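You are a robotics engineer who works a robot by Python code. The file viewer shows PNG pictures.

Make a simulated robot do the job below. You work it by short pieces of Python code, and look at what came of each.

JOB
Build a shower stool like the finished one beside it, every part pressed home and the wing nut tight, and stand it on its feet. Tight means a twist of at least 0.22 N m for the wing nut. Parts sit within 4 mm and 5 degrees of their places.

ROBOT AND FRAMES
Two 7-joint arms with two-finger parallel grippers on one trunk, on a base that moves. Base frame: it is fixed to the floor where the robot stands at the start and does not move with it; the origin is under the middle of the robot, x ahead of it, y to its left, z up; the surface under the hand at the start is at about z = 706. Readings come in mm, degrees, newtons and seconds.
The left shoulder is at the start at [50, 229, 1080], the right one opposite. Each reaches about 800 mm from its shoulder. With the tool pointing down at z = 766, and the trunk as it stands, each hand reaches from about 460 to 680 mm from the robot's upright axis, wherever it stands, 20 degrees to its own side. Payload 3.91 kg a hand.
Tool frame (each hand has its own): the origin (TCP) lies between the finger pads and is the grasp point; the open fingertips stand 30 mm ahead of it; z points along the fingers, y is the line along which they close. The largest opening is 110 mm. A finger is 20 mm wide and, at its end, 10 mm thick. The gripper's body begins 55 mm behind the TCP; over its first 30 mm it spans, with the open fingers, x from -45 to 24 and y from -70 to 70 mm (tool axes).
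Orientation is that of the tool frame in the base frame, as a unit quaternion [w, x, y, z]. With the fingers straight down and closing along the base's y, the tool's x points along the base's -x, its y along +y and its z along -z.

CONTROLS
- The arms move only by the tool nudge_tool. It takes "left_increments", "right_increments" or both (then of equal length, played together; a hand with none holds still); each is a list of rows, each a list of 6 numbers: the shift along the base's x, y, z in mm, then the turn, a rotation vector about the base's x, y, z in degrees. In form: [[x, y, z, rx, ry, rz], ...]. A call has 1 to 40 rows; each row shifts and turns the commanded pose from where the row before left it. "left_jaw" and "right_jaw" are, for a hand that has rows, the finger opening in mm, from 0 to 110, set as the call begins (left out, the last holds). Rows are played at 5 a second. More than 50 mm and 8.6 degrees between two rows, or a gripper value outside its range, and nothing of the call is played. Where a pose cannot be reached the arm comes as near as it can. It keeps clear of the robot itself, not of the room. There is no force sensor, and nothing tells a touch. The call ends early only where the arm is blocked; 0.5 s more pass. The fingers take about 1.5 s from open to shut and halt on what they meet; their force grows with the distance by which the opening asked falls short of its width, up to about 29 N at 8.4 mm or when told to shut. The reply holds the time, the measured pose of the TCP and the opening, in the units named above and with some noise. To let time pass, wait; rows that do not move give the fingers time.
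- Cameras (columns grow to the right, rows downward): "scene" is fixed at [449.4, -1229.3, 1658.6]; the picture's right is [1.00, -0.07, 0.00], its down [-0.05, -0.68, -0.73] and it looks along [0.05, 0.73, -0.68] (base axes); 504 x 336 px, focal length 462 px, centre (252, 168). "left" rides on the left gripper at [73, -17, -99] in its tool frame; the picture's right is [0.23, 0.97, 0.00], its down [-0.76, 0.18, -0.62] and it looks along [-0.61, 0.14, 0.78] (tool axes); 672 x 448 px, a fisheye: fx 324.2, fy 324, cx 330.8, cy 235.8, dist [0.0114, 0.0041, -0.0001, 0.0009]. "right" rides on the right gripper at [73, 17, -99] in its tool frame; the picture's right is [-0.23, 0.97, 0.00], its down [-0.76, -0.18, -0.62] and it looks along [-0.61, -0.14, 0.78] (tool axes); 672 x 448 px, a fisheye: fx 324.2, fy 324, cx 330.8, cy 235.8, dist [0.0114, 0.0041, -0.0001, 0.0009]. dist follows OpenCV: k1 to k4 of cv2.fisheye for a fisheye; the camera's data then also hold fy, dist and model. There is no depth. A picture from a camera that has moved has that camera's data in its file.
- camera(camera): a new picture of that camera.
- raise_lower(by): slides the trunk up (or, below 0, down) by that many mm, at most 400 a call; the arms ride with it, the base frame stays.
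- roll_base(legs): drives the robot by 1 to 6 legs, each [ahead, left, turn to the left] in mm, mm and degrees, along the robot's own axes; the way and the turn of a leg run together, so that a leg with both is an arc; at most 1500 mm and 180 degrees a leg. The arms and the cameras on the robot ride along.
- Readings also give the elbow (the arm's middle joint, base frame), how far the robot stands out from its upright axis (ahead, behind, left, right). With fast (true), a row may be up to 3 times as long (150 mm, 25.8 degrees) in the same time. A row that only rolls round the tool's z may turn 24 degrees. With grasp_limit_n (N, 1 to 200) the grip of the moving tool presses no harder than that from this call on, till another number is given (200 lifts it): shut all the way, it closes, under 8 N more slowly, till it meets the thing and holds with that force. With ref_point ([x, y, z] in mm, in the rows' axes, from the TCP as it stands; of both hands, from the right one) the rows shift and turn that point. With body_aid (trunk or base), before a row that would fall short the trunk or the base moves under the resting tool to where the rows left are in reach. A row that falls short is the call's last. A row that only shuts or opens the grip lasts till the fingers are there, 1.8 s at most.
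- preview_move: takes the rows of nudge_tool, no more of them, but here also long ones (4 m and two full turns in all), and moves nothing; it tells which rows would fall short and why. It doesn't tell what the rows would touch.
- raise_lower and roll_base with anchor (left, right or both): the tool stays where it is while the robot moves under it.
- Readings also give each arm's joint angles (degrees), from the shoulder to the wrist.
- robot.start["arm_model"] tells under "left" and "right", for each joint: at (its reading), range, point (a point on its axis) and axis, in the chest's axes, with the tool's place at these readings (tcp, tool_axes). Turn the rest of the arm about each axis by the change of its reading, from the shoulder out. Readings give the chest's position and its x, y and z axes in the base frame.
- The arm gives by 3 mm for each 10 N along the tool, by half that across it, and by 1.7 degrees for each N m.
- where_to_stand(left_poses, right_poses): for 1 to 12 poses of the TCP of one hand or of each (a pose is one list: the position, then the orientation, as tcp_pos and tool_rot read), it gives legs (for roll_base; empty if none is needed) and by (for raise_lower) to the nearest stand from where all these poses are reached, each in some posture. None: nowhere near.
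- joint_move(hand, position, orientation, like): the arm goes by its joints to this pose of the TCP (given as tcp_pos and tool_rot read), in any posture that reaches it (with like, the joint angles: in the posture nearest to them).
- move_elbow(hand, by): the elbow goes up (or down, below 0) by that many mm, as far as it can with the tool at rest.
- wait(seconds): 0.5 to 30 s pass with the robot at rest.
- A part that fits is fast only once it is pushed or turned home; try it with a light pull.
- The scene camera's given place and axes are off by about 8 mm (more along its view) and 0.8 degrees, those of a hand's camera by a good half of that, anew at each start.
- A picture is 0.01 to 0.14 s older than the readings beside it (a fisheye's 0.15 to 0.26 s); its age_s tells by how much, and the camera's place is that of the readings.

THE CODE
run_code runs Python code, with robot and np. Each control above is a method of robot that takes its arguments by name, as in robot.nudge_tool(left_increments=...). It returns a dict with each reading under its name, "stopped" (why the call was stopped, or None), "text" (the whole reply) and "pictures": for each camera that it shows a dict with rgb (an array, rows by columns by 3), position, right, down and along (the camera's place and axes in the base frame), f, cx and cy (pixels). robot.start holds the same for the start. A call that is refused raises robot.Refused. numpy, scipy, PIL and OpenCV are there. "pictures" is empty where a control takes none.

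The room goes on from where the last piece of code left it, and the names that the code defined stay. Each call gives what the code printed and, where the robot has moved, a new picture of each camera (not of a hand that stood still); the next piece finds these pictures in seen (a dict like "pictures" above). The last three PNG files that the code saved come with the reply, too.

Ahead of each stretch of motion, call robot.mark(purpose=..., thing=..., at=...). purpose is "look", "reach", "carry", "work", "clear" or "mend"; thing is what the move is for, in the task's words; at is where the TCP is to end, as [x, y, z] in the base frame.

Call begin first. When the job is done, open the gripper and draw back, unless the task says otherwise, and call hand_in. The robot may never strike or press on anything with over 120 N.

Request:
begin()

```text
The code runs in /workdir/runs/start0.
time_s: 0.0
left_tcp_pos: [413.5, -52.0, 964.3]
left_tool_rot: [0.001, 0.0, 1.0, 0.0]
left_gripper_width: 110.2
left_joint angles: [79.2, 1.1, -63.8, 88.6, 77.3, -115.2, 82.1]
left_elbow: [354.6, 216.7, 1031.4]
right_tcp_pos: [346.4, -395.3, 979.6]
right_tool_rot: [0.0, 0.0, 1.0, -0.001]
right_gripper_width: 110.2
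right_joint angles: [-3.8, 106.8, 11.0, 117.3, 108.0, -88.4, 29.3]
right_elbow: [78.3, -526.2, 1169.2]
trunk travel left (down, up): [-300.0, 203.0]
robot x, y, heading: [1.3, 1.2, -0.1]
stands out: [458.0, 295.0, 295.0, 594.0]
chest position: [-0.2, -0.4, 1080.7]
chest axes: [[1.0, 0.0, 0.0], [0.0, 1.0, 0.0], [0.0, 0.0, 1.0]]
at 0 s; pictures: scene, right, left
```

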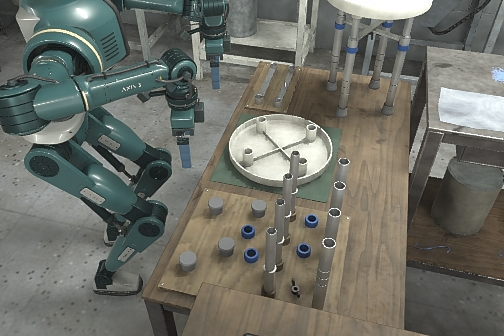

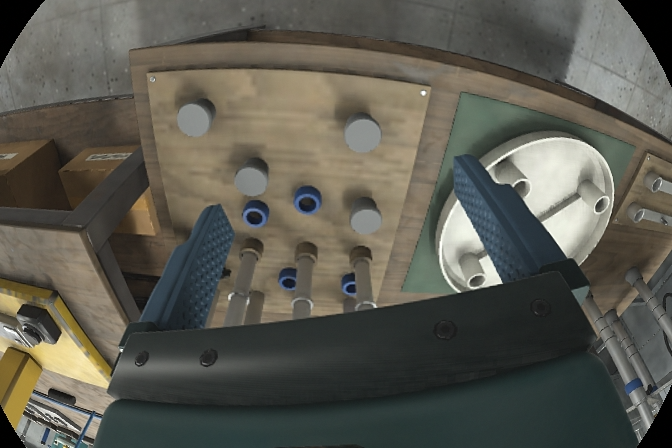

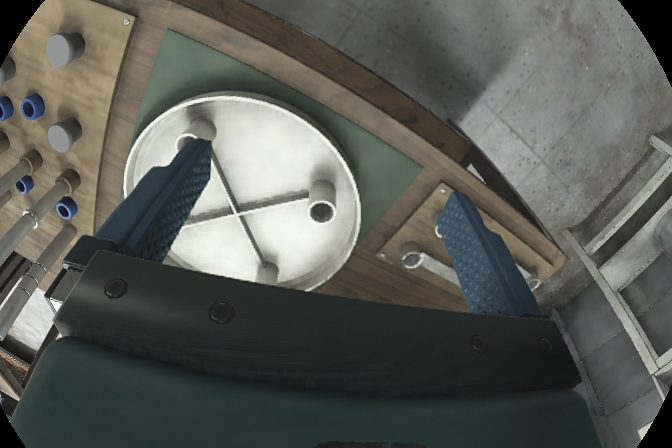

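```python
import numpy as np, cv2
from PIL import Image
print(robot.start.keys())
print(robot.start['text'])
print(robot.start['arm_model'])
P=robot.start['pictures']
for k,v in P.items():
    print(k,{a:b for a,b in v.items() if a!='rgb'})
def save(img,name,s=1,box=None):
    im=img
    if box is not None: im=img[box[1]:box[3],box[0]:box[2]]
    im=cv2.resize(im,None,fx=s,fy=s,interpolation=cv2.INTER_CUBIC)
    Image.fromarray(im).save(name)
save(P['scene']['rgb'],'s0.png',3)
save(P['scene']['rgb'],'s1.png',7,(300,0,450,130))
save(P['scene']['rgb'],'s2.png',6,(160,130,370,320))
```

```text
dict_keys(['stopped', 'text', 'time_s', 'left_tcp_pos', 'left_tool_rot', 'left_gripper_width', 'left_joint angles', 'left_elbow', 'right_tcp_pos', 'right_tool_rot', 'right_gripper_width', 'right_joint angles', 'right_elbow', 'trunk travel left (down, up)', 'robot x, y, heading', 'stands out', 'chest position', 'chest axes', 'pictures', 'arm_model'])
time_s: 0.0
left_tcp_pos: [413.5, -52.0, 964.3]
left_tool_rot: [0.001, 0.0, 1.0, 0.0]
left_gripper_width: 110.2
left_joint angles: [79.2, 1.1, -63.8, 88.6, 77.3, -115.2, 82.1]
left_elbow: [354.6, 216.7, 1031.4]
right_tcp_pos: [346.4, -395.3, 979.6]
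right_tool_rot: [0.0, 0.0, 1.0, -0.001]
right_gripper_width: 110.2
right_joint angles: [-3.8, 106.8, 11.0, 117.3, 108.0, -88.4, 29.3]
right_elbow: [78.3, -526.2, 1169.2]
trunk travel left (down, up): [-300.0, 203.0]
robot x, y, heading: [1.3, 1.2, -0.1]
stands out: [458.0, 295.0, 295.0, 594.0]
chest position: [-0.2, -0.4, 1080.7]
chest axes: [[1.0, 0.0, 0.0], [0.0, 1.0, 0.0], [0.0, 0.0, 1.0]]
{'left': {'at': [79.17, 1.14, -63.82, 88.58, 77.33, -115.17, 82.09], 'range': [[-66.0, 170.0], [-23.0, 147.0], [-147.0, 147.0], [2.0, 144.0], [-164.0, 164.0], [-115.0, 115.0], [-172.0, 172.0]], 'point': [[50.0, 164.6, 0.0], [50.0, 229.0, 0.0], [141.3, 230.8, -17.5], [356.4, 217.2, -49.6], [388.0, 132.0, -12.8], [413.4, -50.9, 73.9], [413.4, -50.9, 18.9]], 'axis': [[0.0, -1.0, 0.0], [0.1879, 0.0, 0.9822], [-0.982, -0.0199, 0.1879], [-0.16, -0.4411, -0.8831], [-0.1246, 0.8965, -0.4252], [-0.9905, -0.1377, 0.0], [0.0, -0.0001, 1.0]], 'slides': [False, False, False, False, False, False, False], 'tcp': [413.4, -50.9, -116.1], 'tool_axes': [[-1.0, -0.0001, 0.0], [-0.0001, 1.0, 0.0001], [0.0, 0.0001, -1.0]]}, 'right': {'at': [-3.83, 106.78, 11.04, 117.3, 108.03, -88.4, 29.27], 'range': [[-66.0, 170.0], [-23.0, 147.0], [-147.0, 147.0], [2.0, 144.0], [-164.0, 164.0], [-115.0, 115.0], [-172.0, 172.0]], 'point': [[50.0, -164.6, 0.0], [50.0, -229.0, 0.0], [51.8, -318.0, 26.8], [75.8, -524.7, 91.6], [169.0, -494.3, 95.2], [346.9, -394.7, 89.5], [347.0, -394.8, 34.5]], 'axis': [[0.0, -1.0, 0.0], [-0.9978, 0.0, 0.0669], [0.0193, -0.9574, 0.288], [-0.1282, 0.2833, 0.9504], [0.8723, 0.4882, -0.0279], [0.4884, -0.8726, 0.0005], [0.0003, -0.0004, -1.0]], 'slides': [False, False, False, False, False, False, False], 'tcp': [347.0, -394.8, -100.5], 'tool_axes': [[-1.0, 0.0007, -0.0003], [0.0007, 1.0, -0.0004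], [0.0003, -0.0004, -1.0]]}}
scene {'position': array([  449.4, -1229.3,  1658.6]), 'right': array([ 0.9977, -0.0674,  0.    ]), 'down': array([-0.0461, -0.6828, -0.7292]), 'along': array([ 0.0492,  0.7275, -0.6843]), 'f': 461.6, 'cx': 252.0, 'cy': 168.0, 'age_s': 0.04}
right {'position': array([ 274.1, -377.6, 1078.4]), 'right': array([ 0.2279,  0.9737, -0.0022]), 'down': array([ 0.7608, -0.1766,  0.6245]), 'along': array([ 0.6076, -0.144 , -0.7811]), 'f': 324.2, 'cx': 330.8, 'cy': 235.8, 'fy': 324.0, 'dist': array([ 0.0114,  0.0041, -0.0001,  0.0009]), 'model': 'fisheye', 'age_s': 0.248}
left {'position': array([ 341.3,  -68.1, 1061.4]), 'right': array([-2.273e-01,  9.738e-01,  3.000e-04]), 'down': array([0.7617, 0.1776, 0.6231]), 'along': array([ 0.6067,  0.1419, -0.7821]), 'f': 324.2, 'cx': 330.8, 'cy': 235.8, 'fy': 324.0, 'dist': array([ 0.0114,  0.0041, -0.0001,  0.0009]), 'model': 'fisheye', 'age_s': 0.246}
at 0 s; pictures: s0.png, s1.png, s2.png
```

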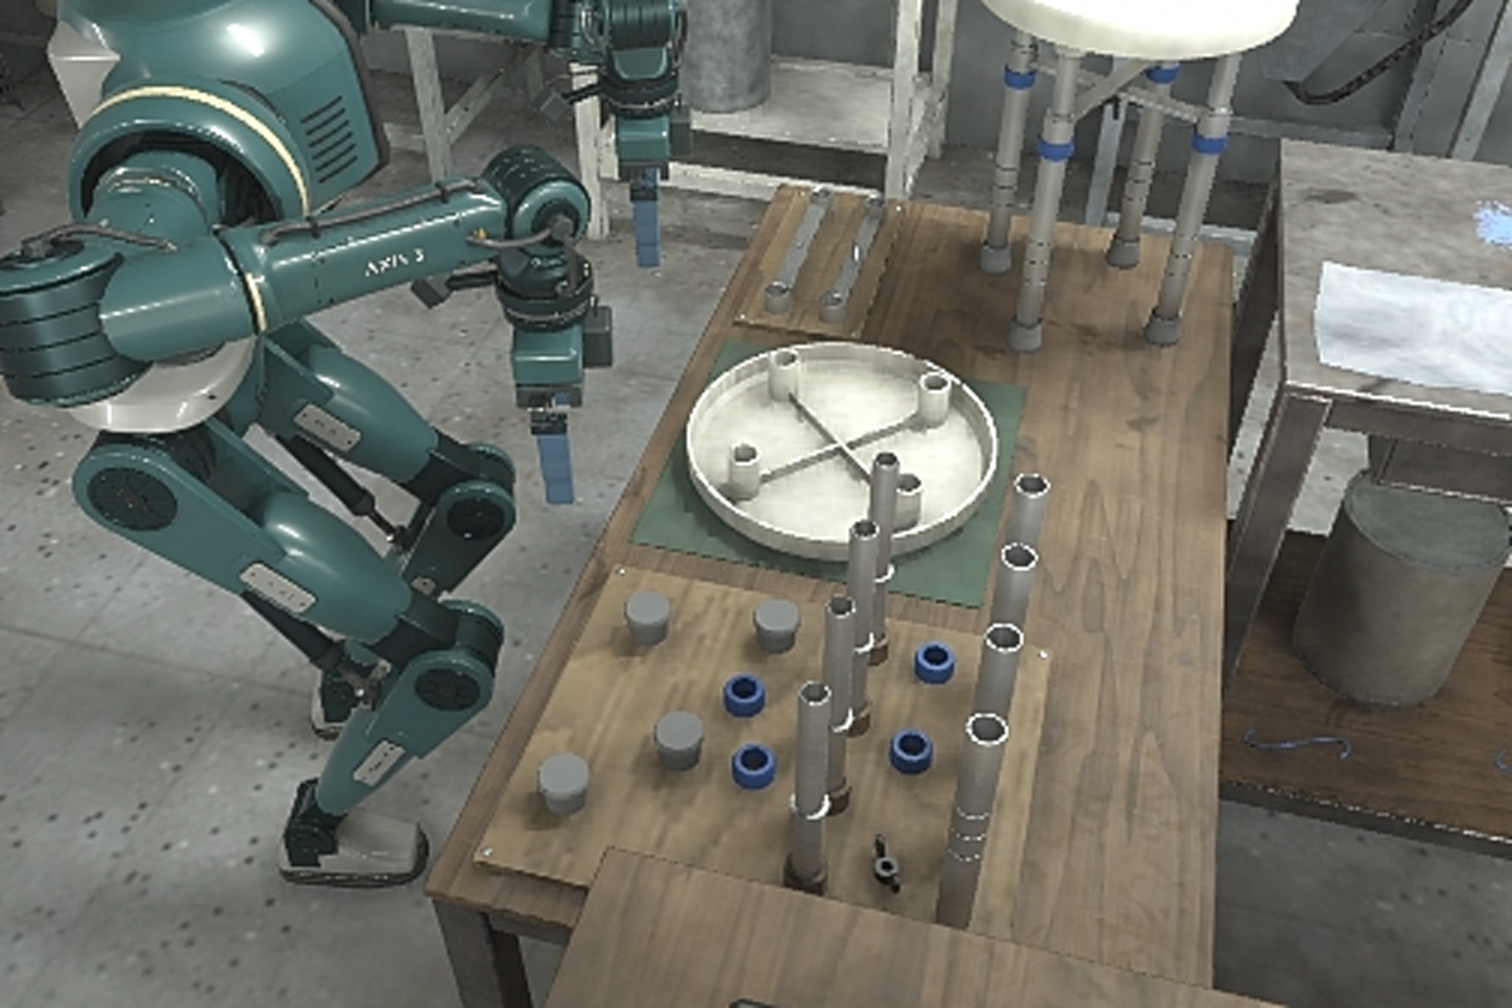

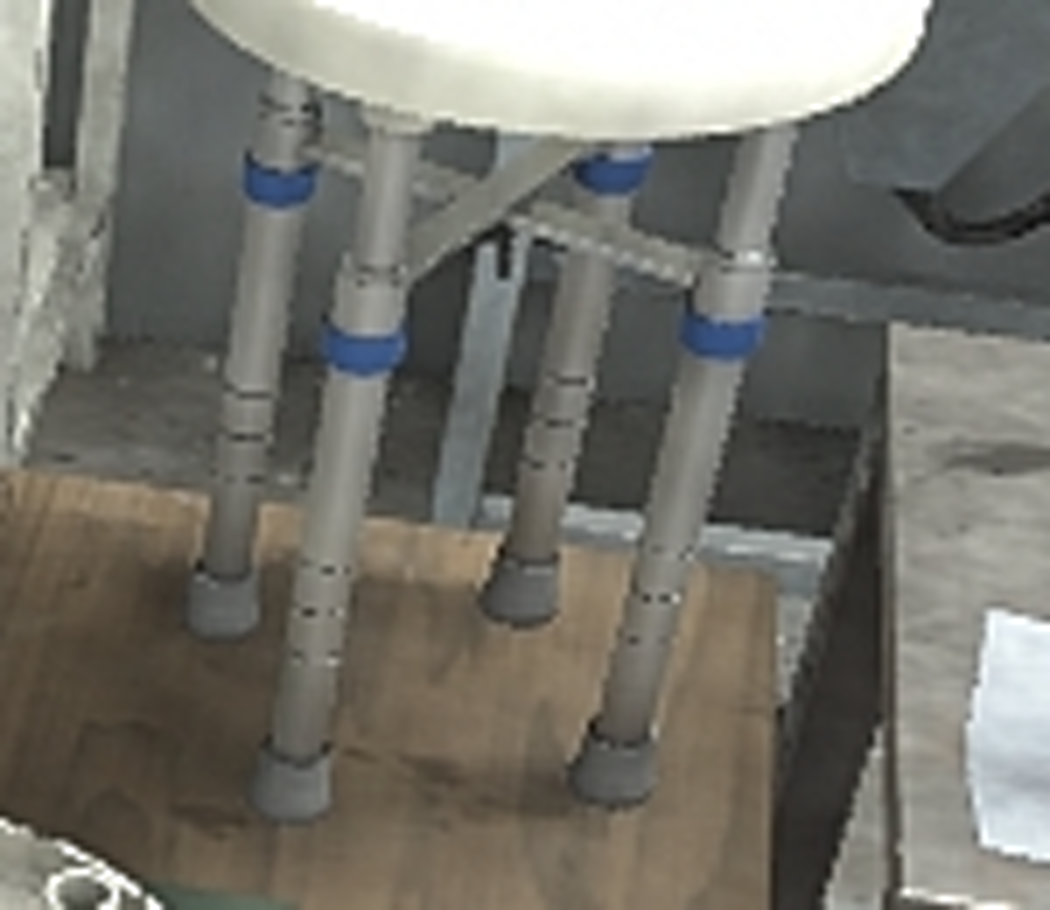

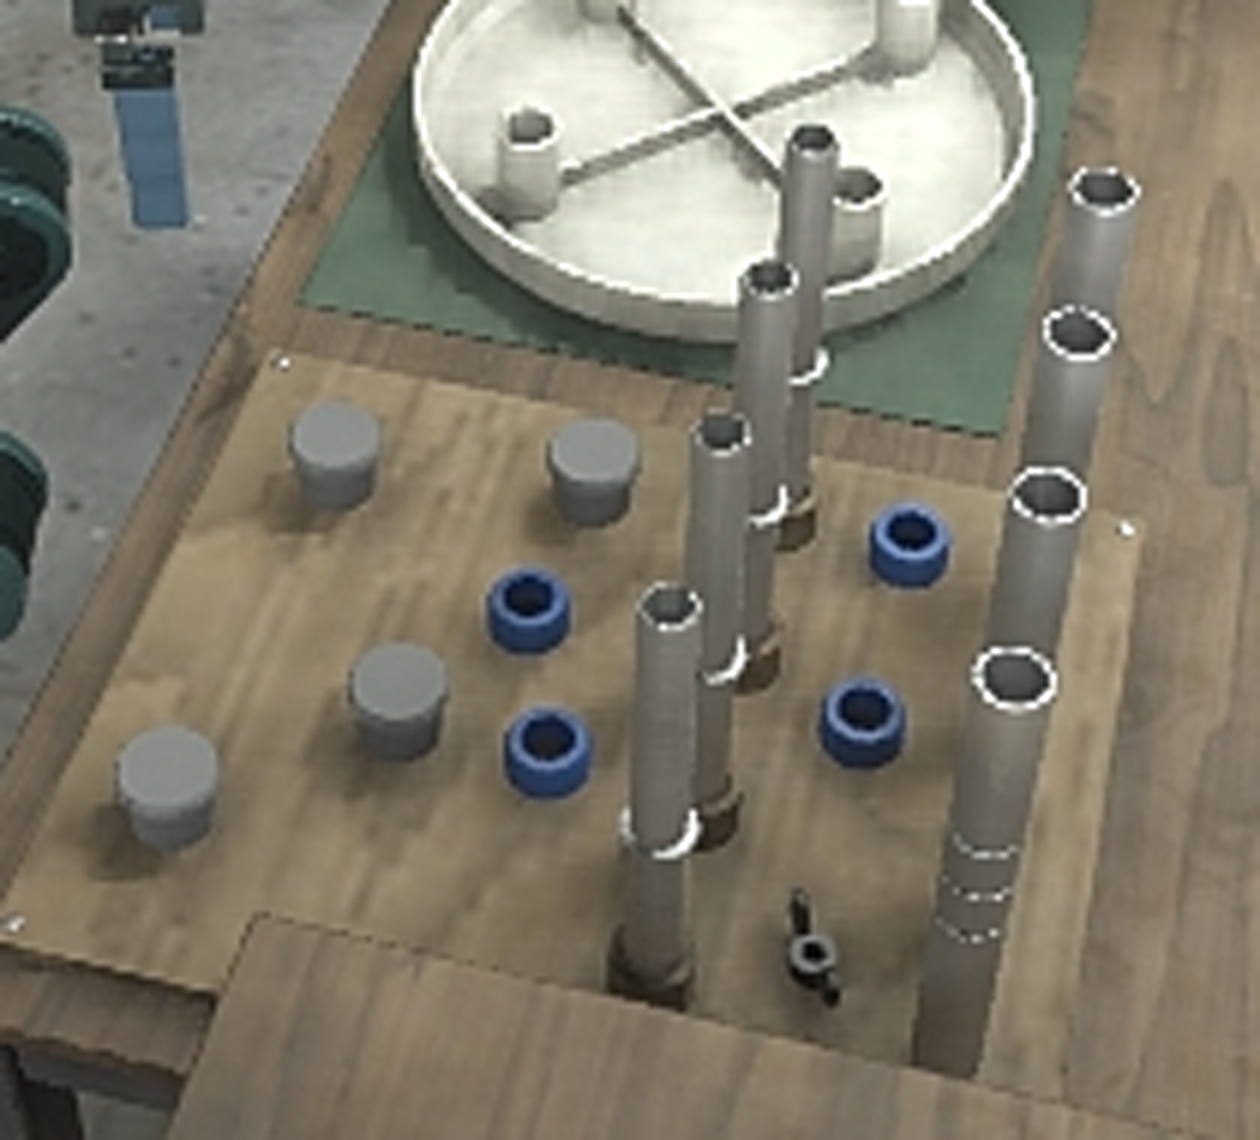

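```python
save(P['scene']['rgb'],'s0.png',10,(235,50,320,125))
save(P['left']['rgb'],'s1.png',2.5)
save(P['right']['rgb'],'s2.png',2.5)
```

```text
at 0 s; pictures: s0.png, s1.png, s2.png
```

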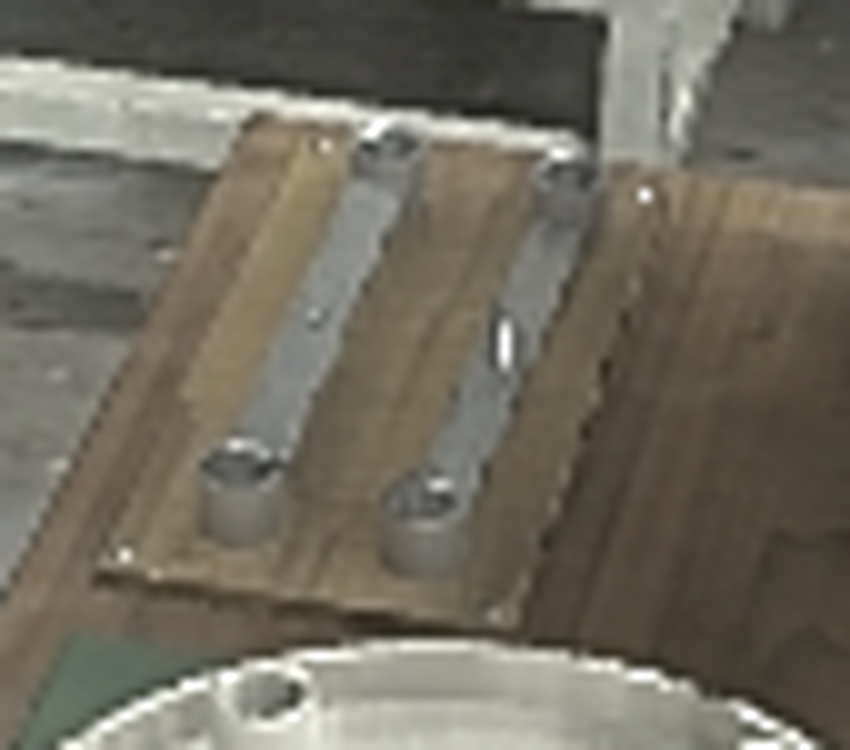

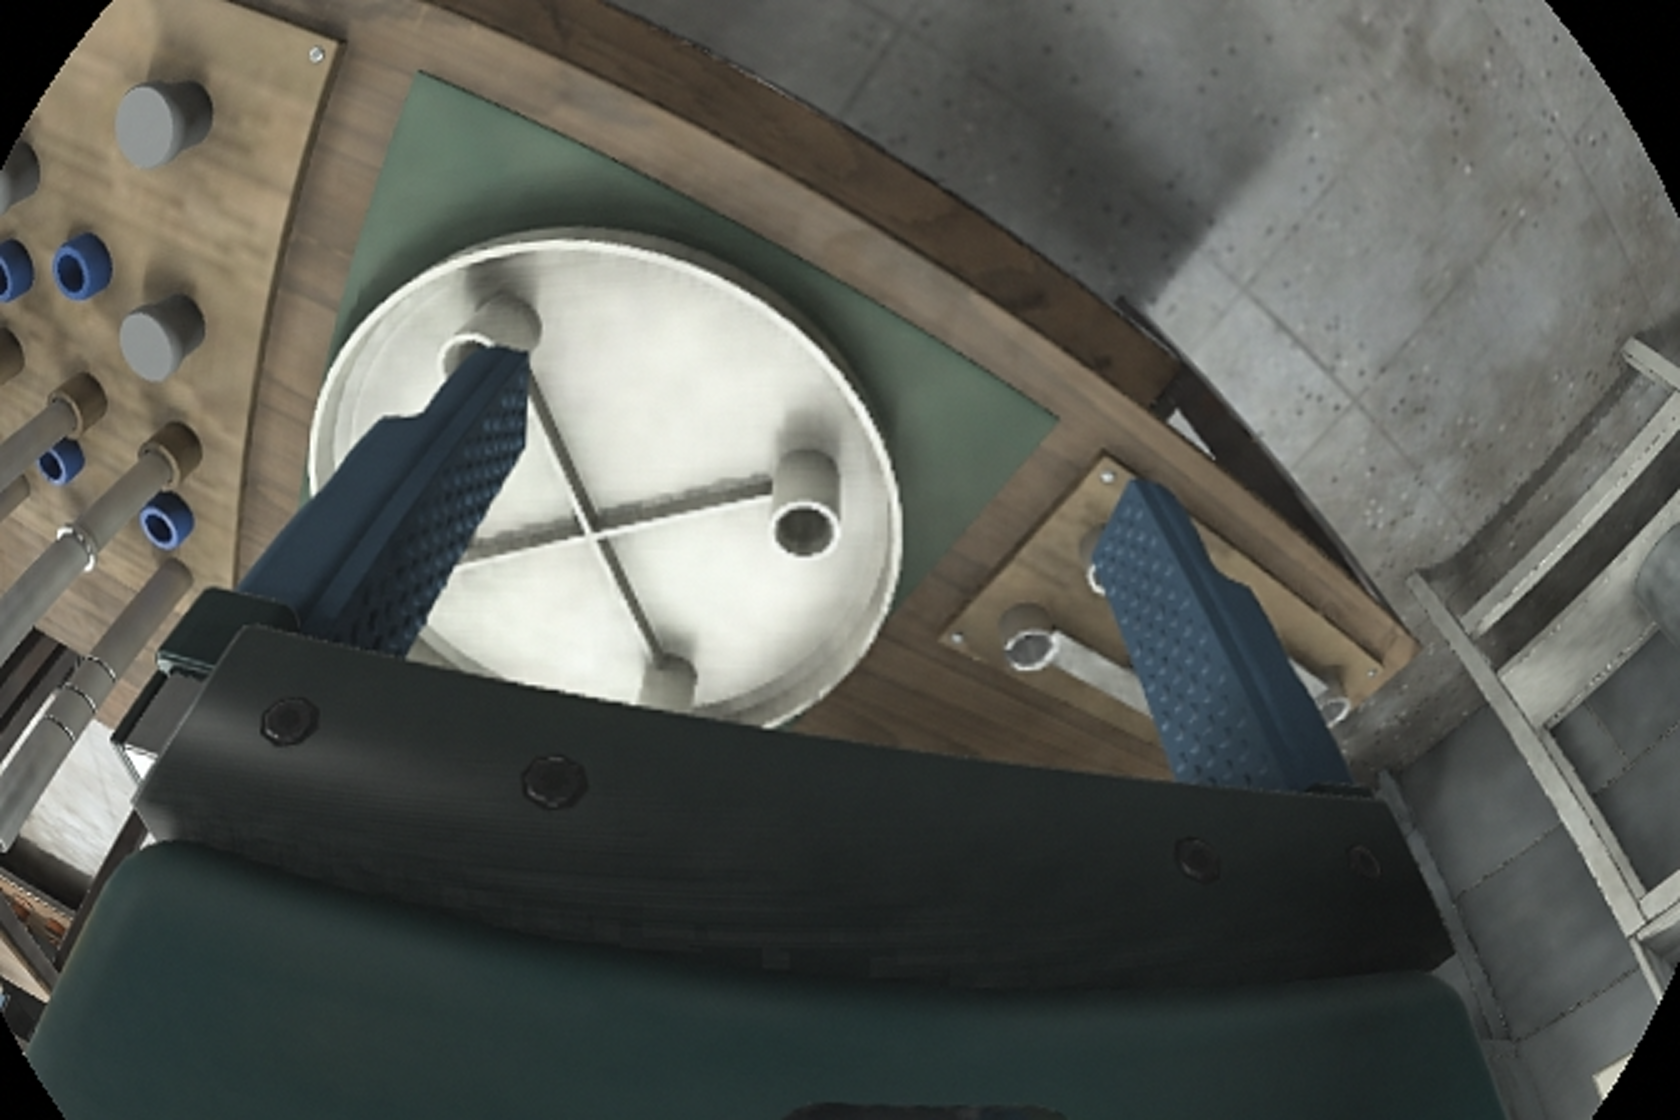

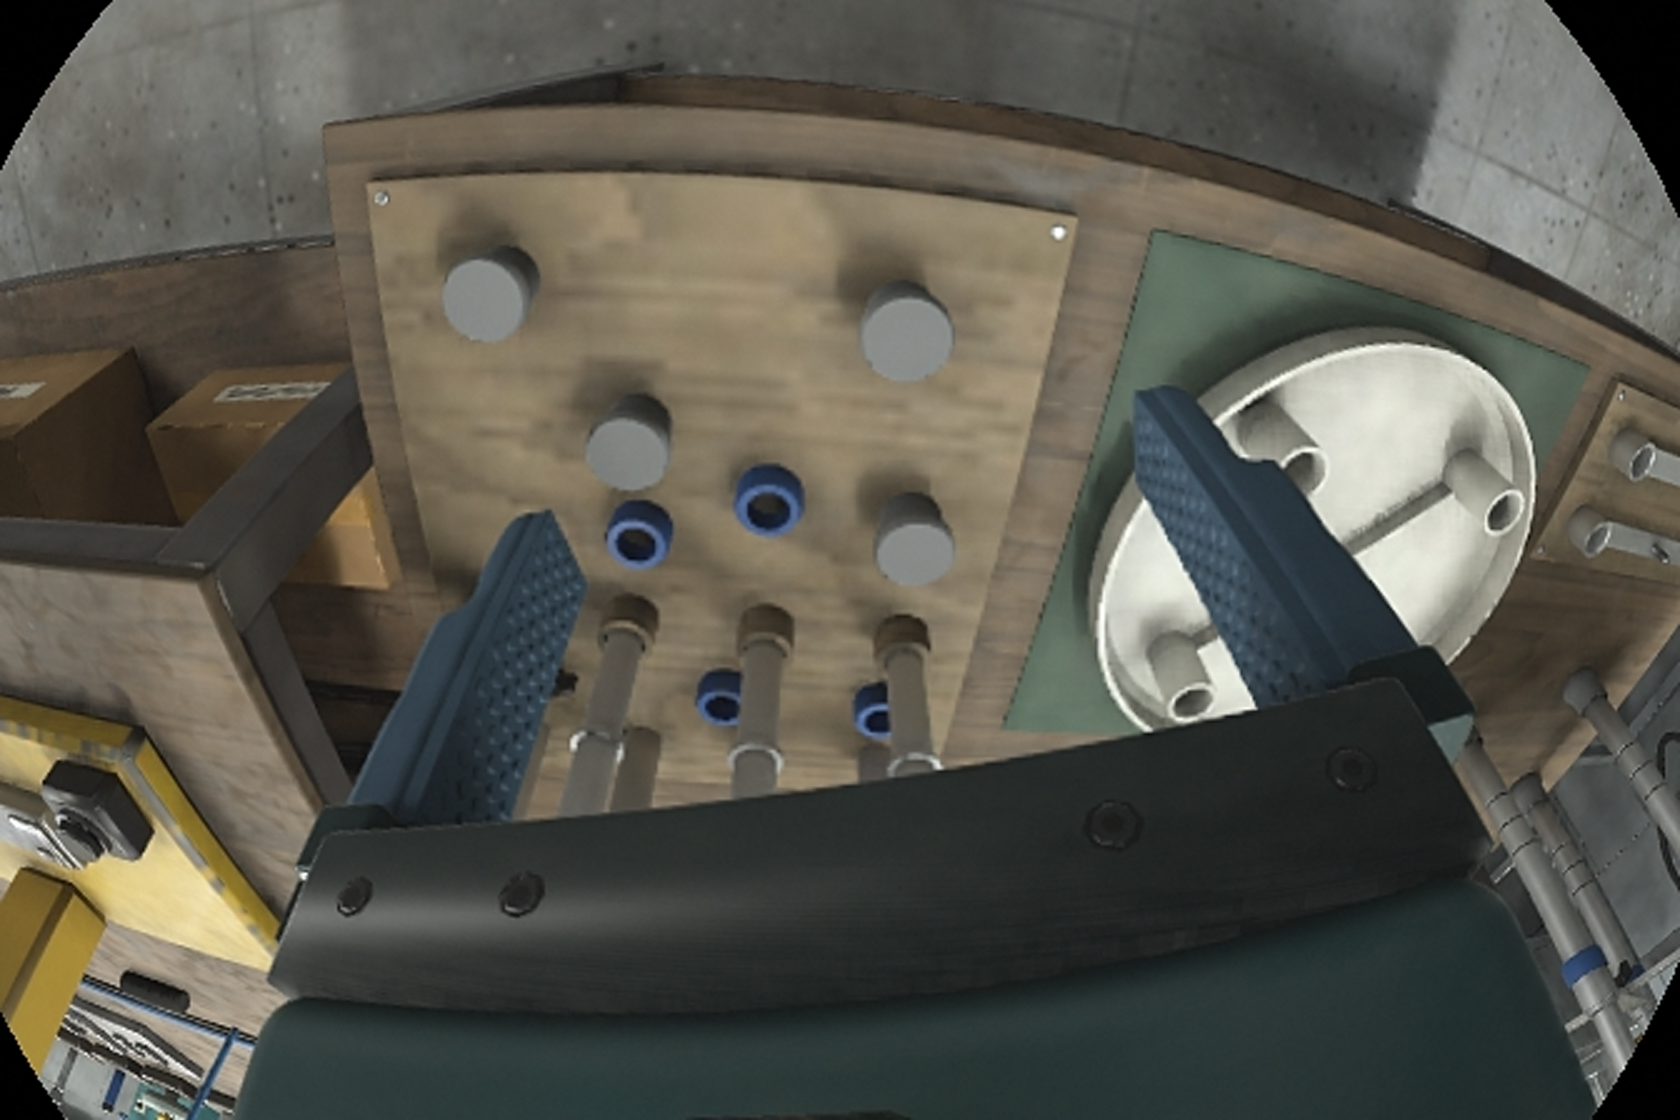

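```python
from scipy.spatial.transform import Rotation as Rot
from scipy.optimize import least_squares
def ray(c,u,v):
    if c.get('model')=='fisheye':
        x=(u-c['cx'])/c['f']; y=(v-c['cy'])/c['fy']
        td=np.hypot(x,y); k=c['dist']; t=td
        for i in range(10):
            t=td/(1+k[0]*t**2+k[1]*t**4+k[2]*t**6+k[3]*t**8)
        s=np.sin(t)/max(td,1e-9)
        d=np.array([x*s,y*s,np.cos(t)])
    else:
        d=np.array([(u-c['cx'])/c['f'],(v-c['cy'])/c['f'],1.]); d/=np.linalg.norm(d)
    return np.array(c['position'],float), d[0]*np.array(c['right'])+d[1]*np.array(c['down'])+d[2]*np.array(c['along'])
def proj(c,p):
    p=np.asarray(p,float); q=p-c['position']
    x=q@c['right']; y=q@c['down']; z=q@c['along']
    if c.get('model')=='fisheye':
        r=np.hypot(x,y); t=np.arctan2(r,z); k=c['dist']
        td=t*(1+k[0]*t**2+k[1]*t**4+k[2]*t**6+k[3]*t**8)
        s=td/np.maximum(r,1e-9)
        return np.stack([c['cx']+c['f']*x*s,c['cy']+c['fy']*y*s],-1)
    return np.stack([c['cx']+c['f']*x/z,c['cy']+c['f']*y/z],-1)
def onz(c,u,v,z):
    o,d=ray(c,u,v); return o+d*(z-o[2])/d[2]
def tri(obs):
    A=np.zeros((3,3));b=np.zeros(3)
    for c,u,v in obs:
        o,d=ray(c,u,v); d=d/np.linalg.norm(d); M=np.eye(3)-np.outer(d,d); A+=M;b+=M@o
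    p=np.linalg.solve(A,b)
    return p,[np.round(proj(c,p)-[u,v],1) for c,u,v in obs]
np.set_printoptions(precision=1,suppress=True,linewidth=160)
S0,L0,R0=P['scene'],P['left'],P['right']
def px(x,y,s,box=(0,0)): return ((x+.5)/s-.5+box[0],(y+.5)/s-.5+box[1])
def T(name,s=None,l=None,r=None):
    obs=[]
    if s: obs.append((S0,)+px(*s,3))
    if l: obs.append((L0,)+px(*l,2.5))
    if r: obs.append((R0,)+px(*r,2.5))
    print(name,*tri(obs))
T('board screw near-left',(622,571),(317,54),(1058,232))
T('board screw near-right',(487,852),None,(381,198))
T('mat corner',(633,542),(420,71),(1152,230))
T('mat corner2',(722,341),(1059,418),(1589,368))
T('mat corner3',(979,605),None,(1003,729))
T('socket NL',(785,358),(806,529),(1502,511))
T('socket FR',(908,484),None,(1189,704))
T('foot1',(648,607),(146,126),(907,339))
T('foot2',(777,616),(147,345),(914,550))
T('foot3',(679,733),None,(627,451))
T('foot4',(564,775),None,(485,300))
T('collar1',(744,689),(71,268),(769,507))
T('collar2',(754,760),None,(638,541))
T('collar3',(935,657),(159,526),None)
T('braceboard screw',(742,317),(1107,477),(1621,395))
T('ring B near',(833,300),(1029,651),(1595,539))
T('ring A near',(778,289),None,(1640,461))
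# average several scene frames
fr=[robot.camera(camera='scene')['pictures']['scene']['rgb'].astype(float) for i in range(12)]
Savg=np.mean(fr,0).astype(np.uint8)
save(Savg,'s0.png',8,(310,0,440,125))
```

```text
board screw near-left [ 377.3 -296.   705. ] [array([-1.9, -0.6]), array([0.7, 6.7]), array([-2.8, -2.2])]
board screw near-right [ 276.6 -602.9  705. ] [array([-0.1,  0. ]), array([0.1, 0.1])]
mat corner [ 386.1 -245.9  694. ] [array([-2.2, -0.6]), array([0.7, 7.4]), array([-2.9, -1.8])]
mat corner2 [496.7  90.6 690.1] [array([-0.2, -1.3]), array([-1.3,  4. ]), array([-2.4, -3.8])]
mat corner3 [ 719.6 -356.   697.5] [array([ 0.5, -0.8]), array([-1. , -1.1])]
socket NL [558.2 -27.5 747.7] [array([-0.9, -0.6]), array([0.3, 5.1]), array([-2.7, -2.5])]
socket FR [ 665.3 -239.8  751.2] [array([ 0.5, -1.2]), array([-1.7, -1.6])]
foot1 [ 404.4 -375.9  738.1] [array([-1.5, -0.5]), array([0.9, 5.9]), array([-2.6, -2.5])]
foot2 [ 520.4 -393.7  736.5] [array([-1.3, -0.4]), array([1.3, 4.4]), array([-2.8, -1.8])]
foot3 [ 433.4 -517.4  734. ] [array([ 0.3, -0.2]), array([-0.4, -0.6])]
foot4 [ 339.5 -554.8  735.5] [array([ 0.2, -0.1]), array([-0.2, -0.4])]
collar1 [ 485.8 -463.4  722. ] [array([-1.6, -0.4]), array([1.4, 5.2]), array([-3. , -2.3])]
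collar2 [ 494.6 -538.   719.5] [array([ 0.4, -0.3]), array([-0.5, -0.7])]
collar3 [ 658.  -440.   718.8] [array([-1.1,  0.8]), array([0.4, 2.1])]
braceboard screw [521.  130.4 694.1] [array([-0.6, -1.1]), array([-0.4,  3.9]), array([-2.8, -2.7])]
ring B near [629.4 121.6 719. ] [array([-0.3, -1. ]), array([-0.1,  2.6]), array([-2.3, -2.2])]
ring A near [567.5 149.6 718.8] [array([-0. , -1.1]), array([-1.8, -0.8])]
at 0 s; pictures: s0.png
```

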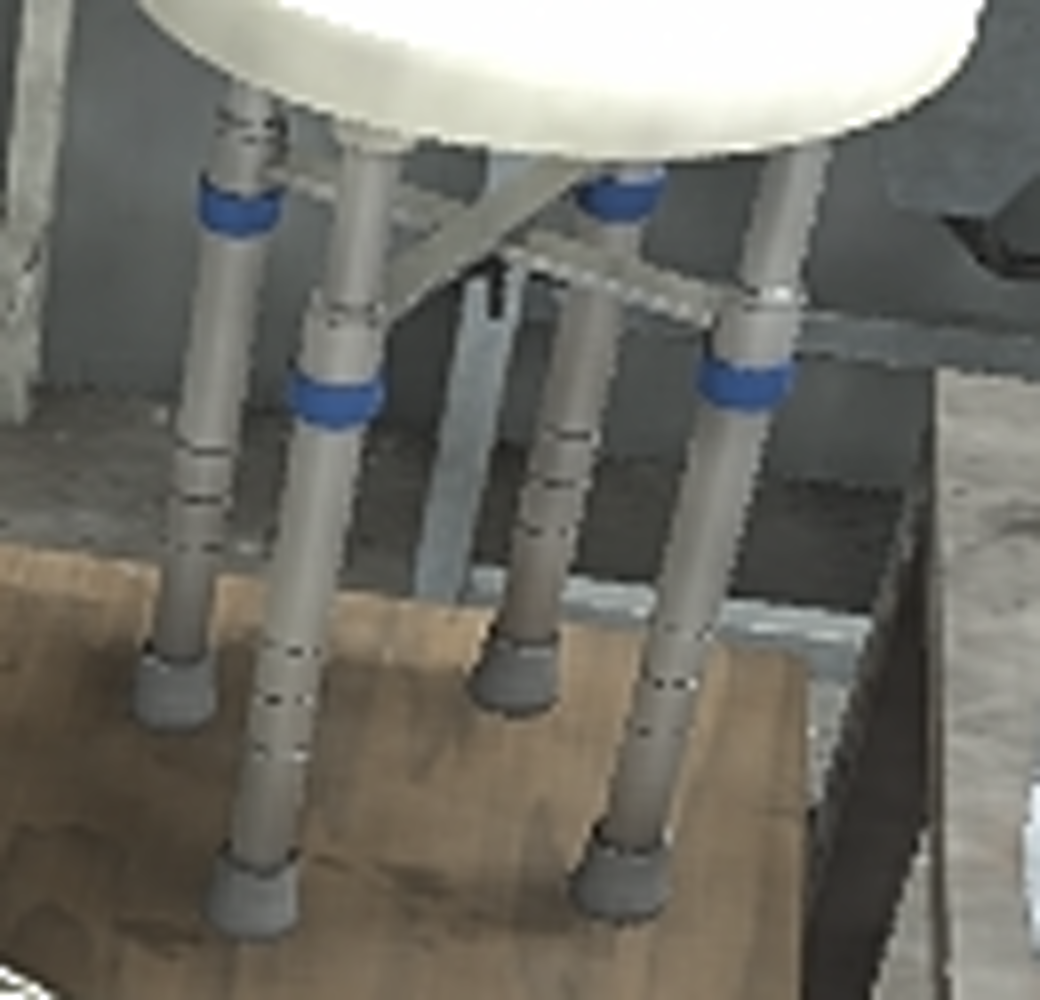

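```python
def grid(img,name,s,box,step=10):
    im=img[box[1]:box[3],box[0]:box[2]]
    im=cv2.resize(im,None,fx=s,fy=s,interpolation=cv2.INTER_CUBIC).copy()
    for u in range((box[0]//step+1)*step,box[2],step):
        x=int((u-box[0]+.5)*s-.5); cv2.line(im,(x,0),(x,8),(255,255,0),1); cv2.putText(im,str(u),(x-12,20),0,.4,(255,255,0),1)
    for v in range((box[1]//step+1)*step,box[3],step):
        y=int((v-box[1]+.5)*s-.5); cv2.line(im,(0,y),(8,y),(255,255,0),1); cv2.putText(im,str(v),(10,y+4),0,.4,(255,255,0),1)
    Image.fromarray(im).save(name)
def avg(cam,n=6):
    rs=[robot.camera(camera=cam)['pictures'][cam] for i in range(n)]
    c=dict(rs[-1]); c['rgb']=np.mean([r['rgb'].astype(float) for r in rs],0).round().astype(np.uint8)
    for k in ['position','right','down','along']:
        a=np.array([r[k] for r in rs]); c[k]=a.mean(0); c[k+'_sd']=a.std(0)
    return c
L0=avg('left',10);R0=avg('right',10);S0=avg('scene',10)
for c in (L0,R0): print(c['position'],c['position_sd'],c['along_sd']*1000,c['right_sd']*1000)
r=robot.camera(camera='right'); print(r.keys()); print(r['text'])
save(R0['rgb'],'s0.png',6,(170,140,410,340))
save(L0['rgb'],'s1.png',6,(0,110,200,350))
save(R0['rgb'],'s2.png',6,(500,250,672,448))
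```

```text
[ 341.3  -68.1 1061.4] [0. 0. 0.] [0. 0. 0.] [0. 0. 0.]
[ 274.1 -377.6 1078.4] [0. 0. 0.] [0. 0. 0.] [0. 0. 0.]
dict_keys(['stopped', 'text', 'taken', 'pictures'])
taken
at 0 s; pictures: s0.png, s1.png, s2.png
```

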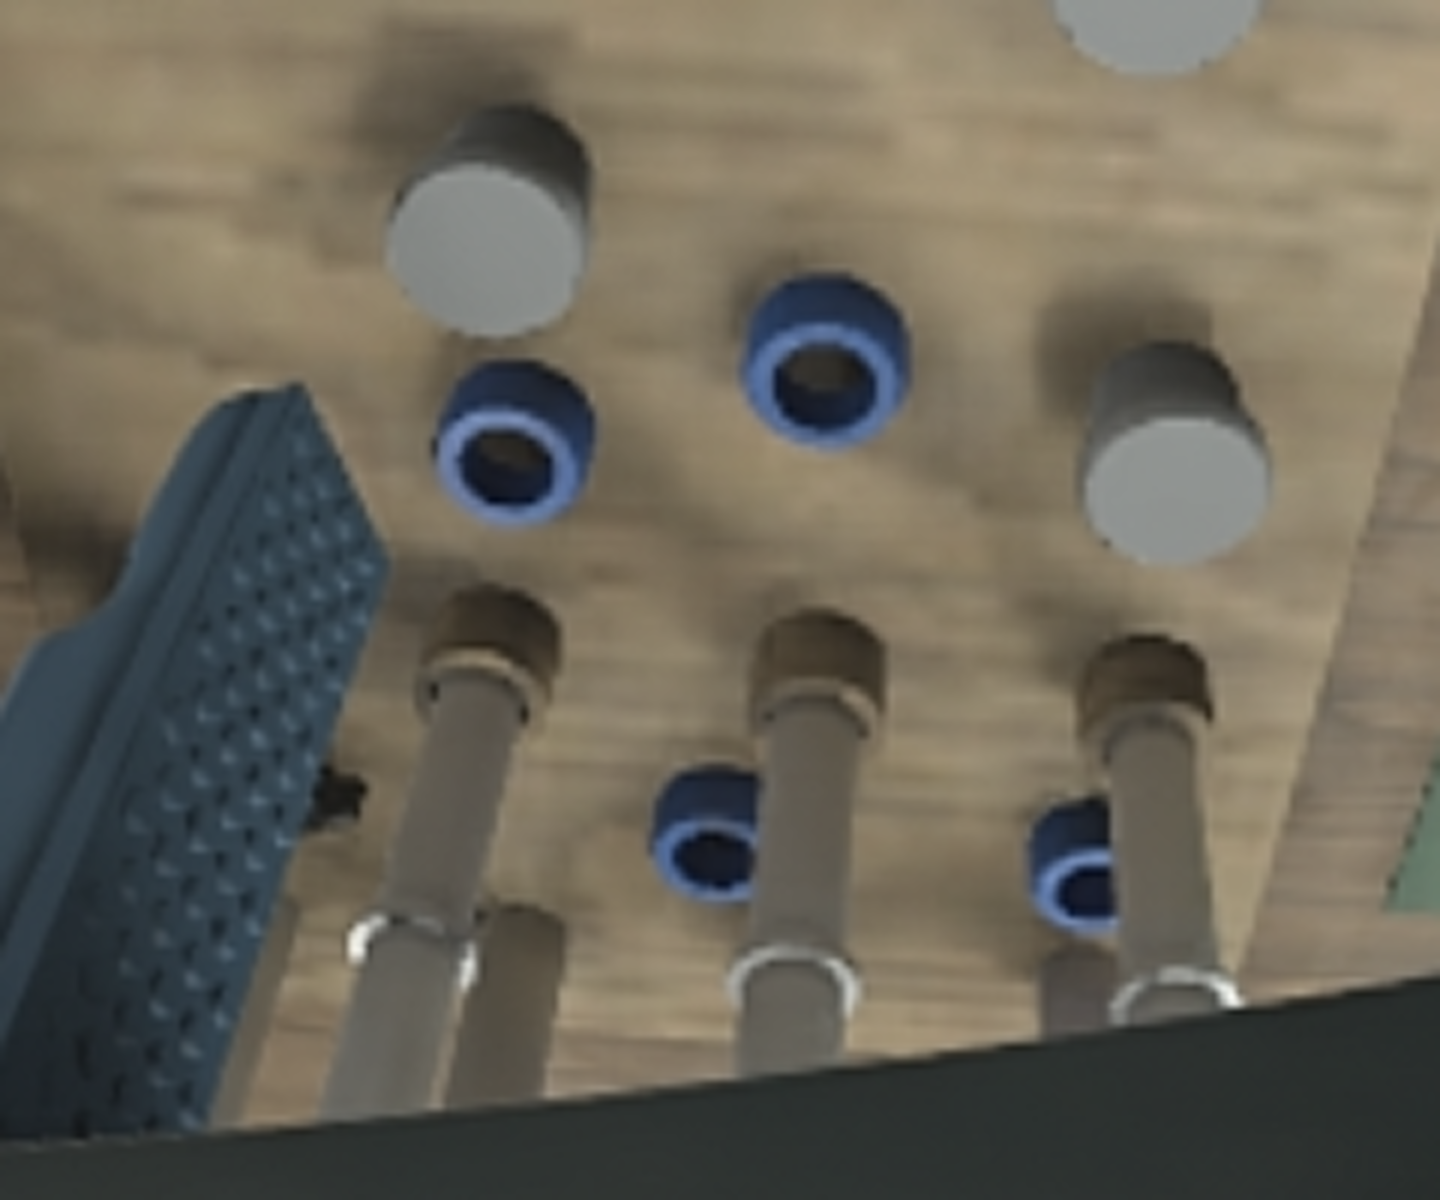

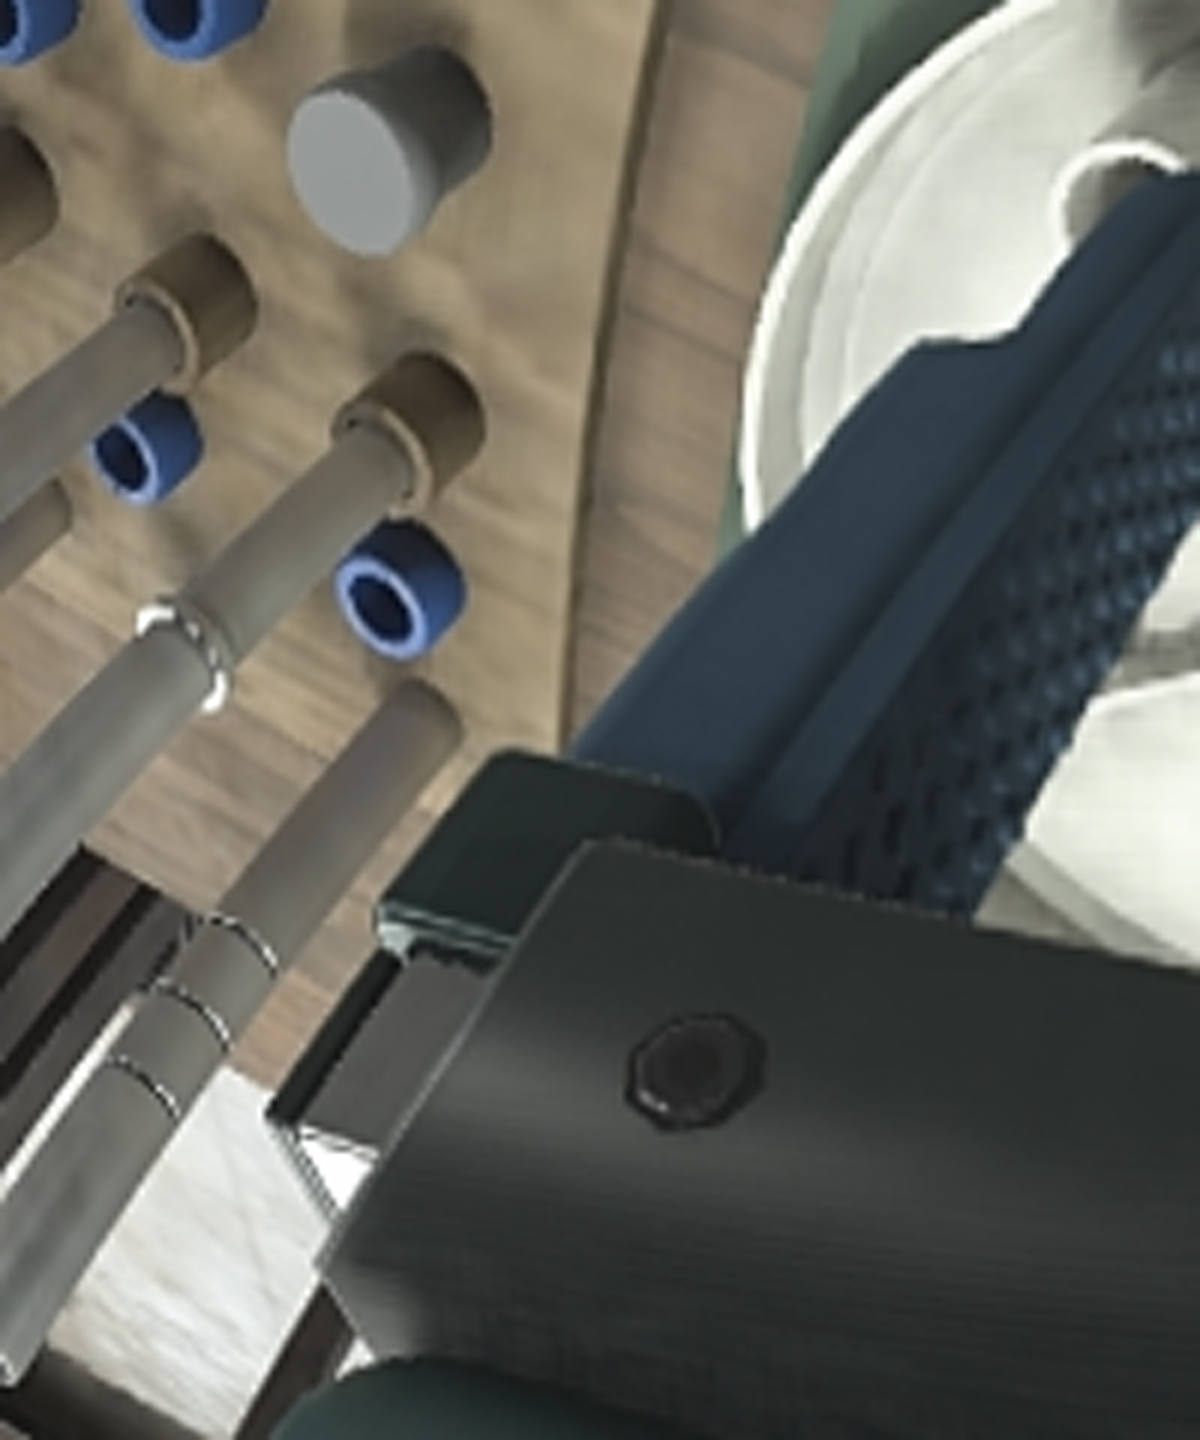

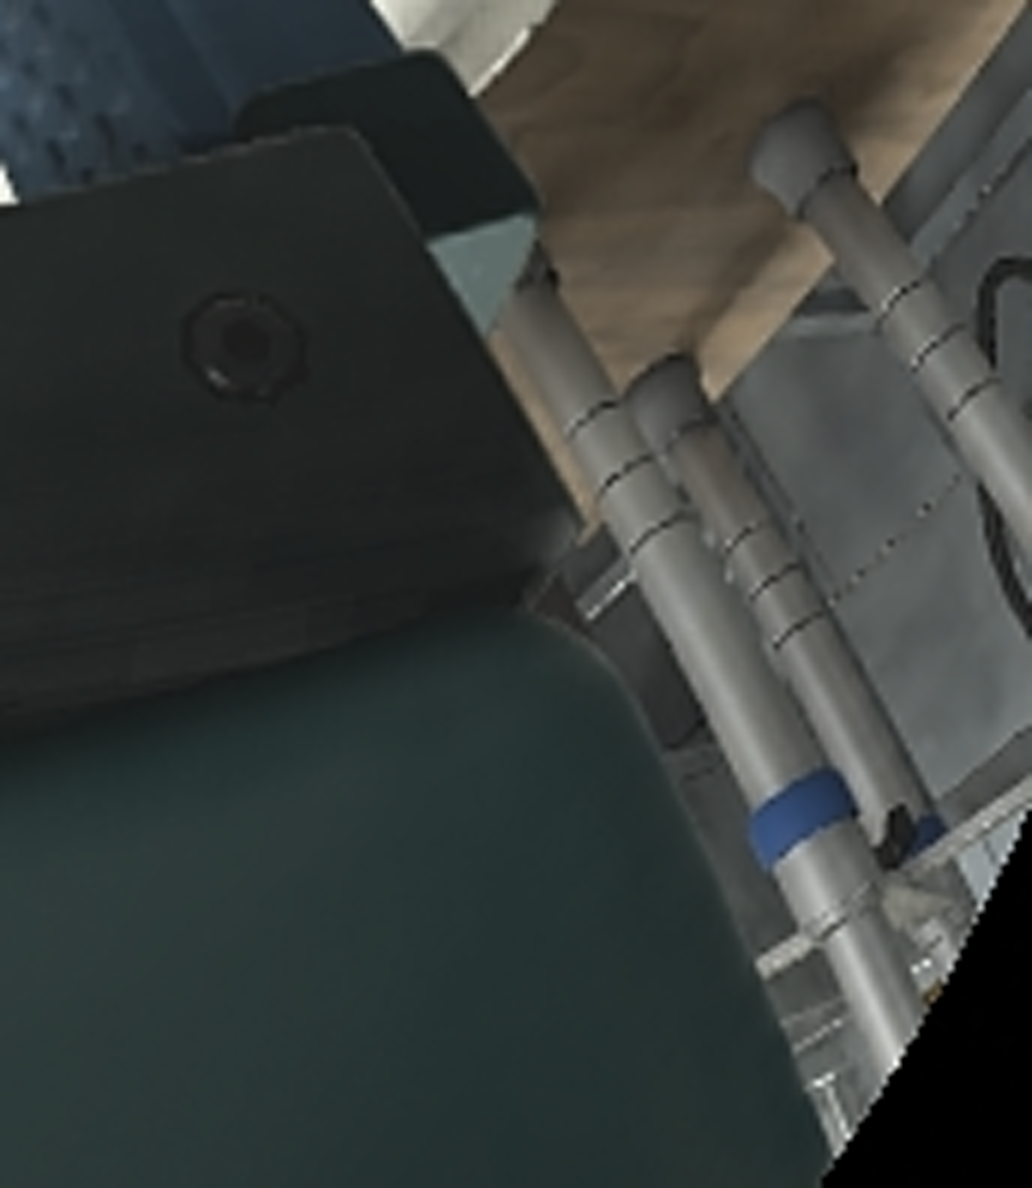

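```python
def q2R(q): return Rot.from_quat([q[1],q[2],q[3],q[0]]).as_matrix()
def R2q(R):
    q=Rot.from_matrix(R).as_quat(); return [float(q[3]),float(q[0]),float(q[1]),float(q[2])]
st=robot.start
for h,c in (('left',L0),('right',R0)):
    Rt=q2R(st[h+'_tool_rot']); p=np.array(st[h+'_tcp_pos'])
    print(h,'cam in tool',np.round(Rt.T@(c['position']-p),2), [np.round(Rt.T@c[k]*1000) for k in ('right','down','along')])
    for y in (-55.1,55.1):
        for x in (10,-10):
            print(x,y,proj(c,p+Rt@np.array([x,y,30])))
grid(R0['rgb'],'s0.png',12,(190,190,260,260))
grid(R0['rgb'],'s1.png',12,(430,140,500,210))
im=np.hstack([L0['rgb'][125:195,165:235],L0['rgb'][180:250,420:490]])
save(im,'s2.png',10)
```

```text
left cam in tool [ 72.  -16.1 -97.2] [array([227., 974.,  -1.]), array([-763.,  178., -622.]), array([-605.,  142.,  783.])]
10 -55.1 [211.2 147.1]
-10 -55.1 [209.7 185.7]
10 55.1 [446.6 195.6]
-10 55.1 [430.5 228.2]
right cam in tool [ 72.3  17.5 -98.8] [array([-228.,  974.,    0.]), array([-761., -178., -624.]), array([-608., -142.,  781.])]
10 -55.1 [213.7 194.1]
-10 -55.1 [229.6 226.3]
10 55.1 [446.3 145.6]
-10 55.1 [448.1 184. ]
at 0 s; pictures: s0.png, s1.png, s2.png
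```

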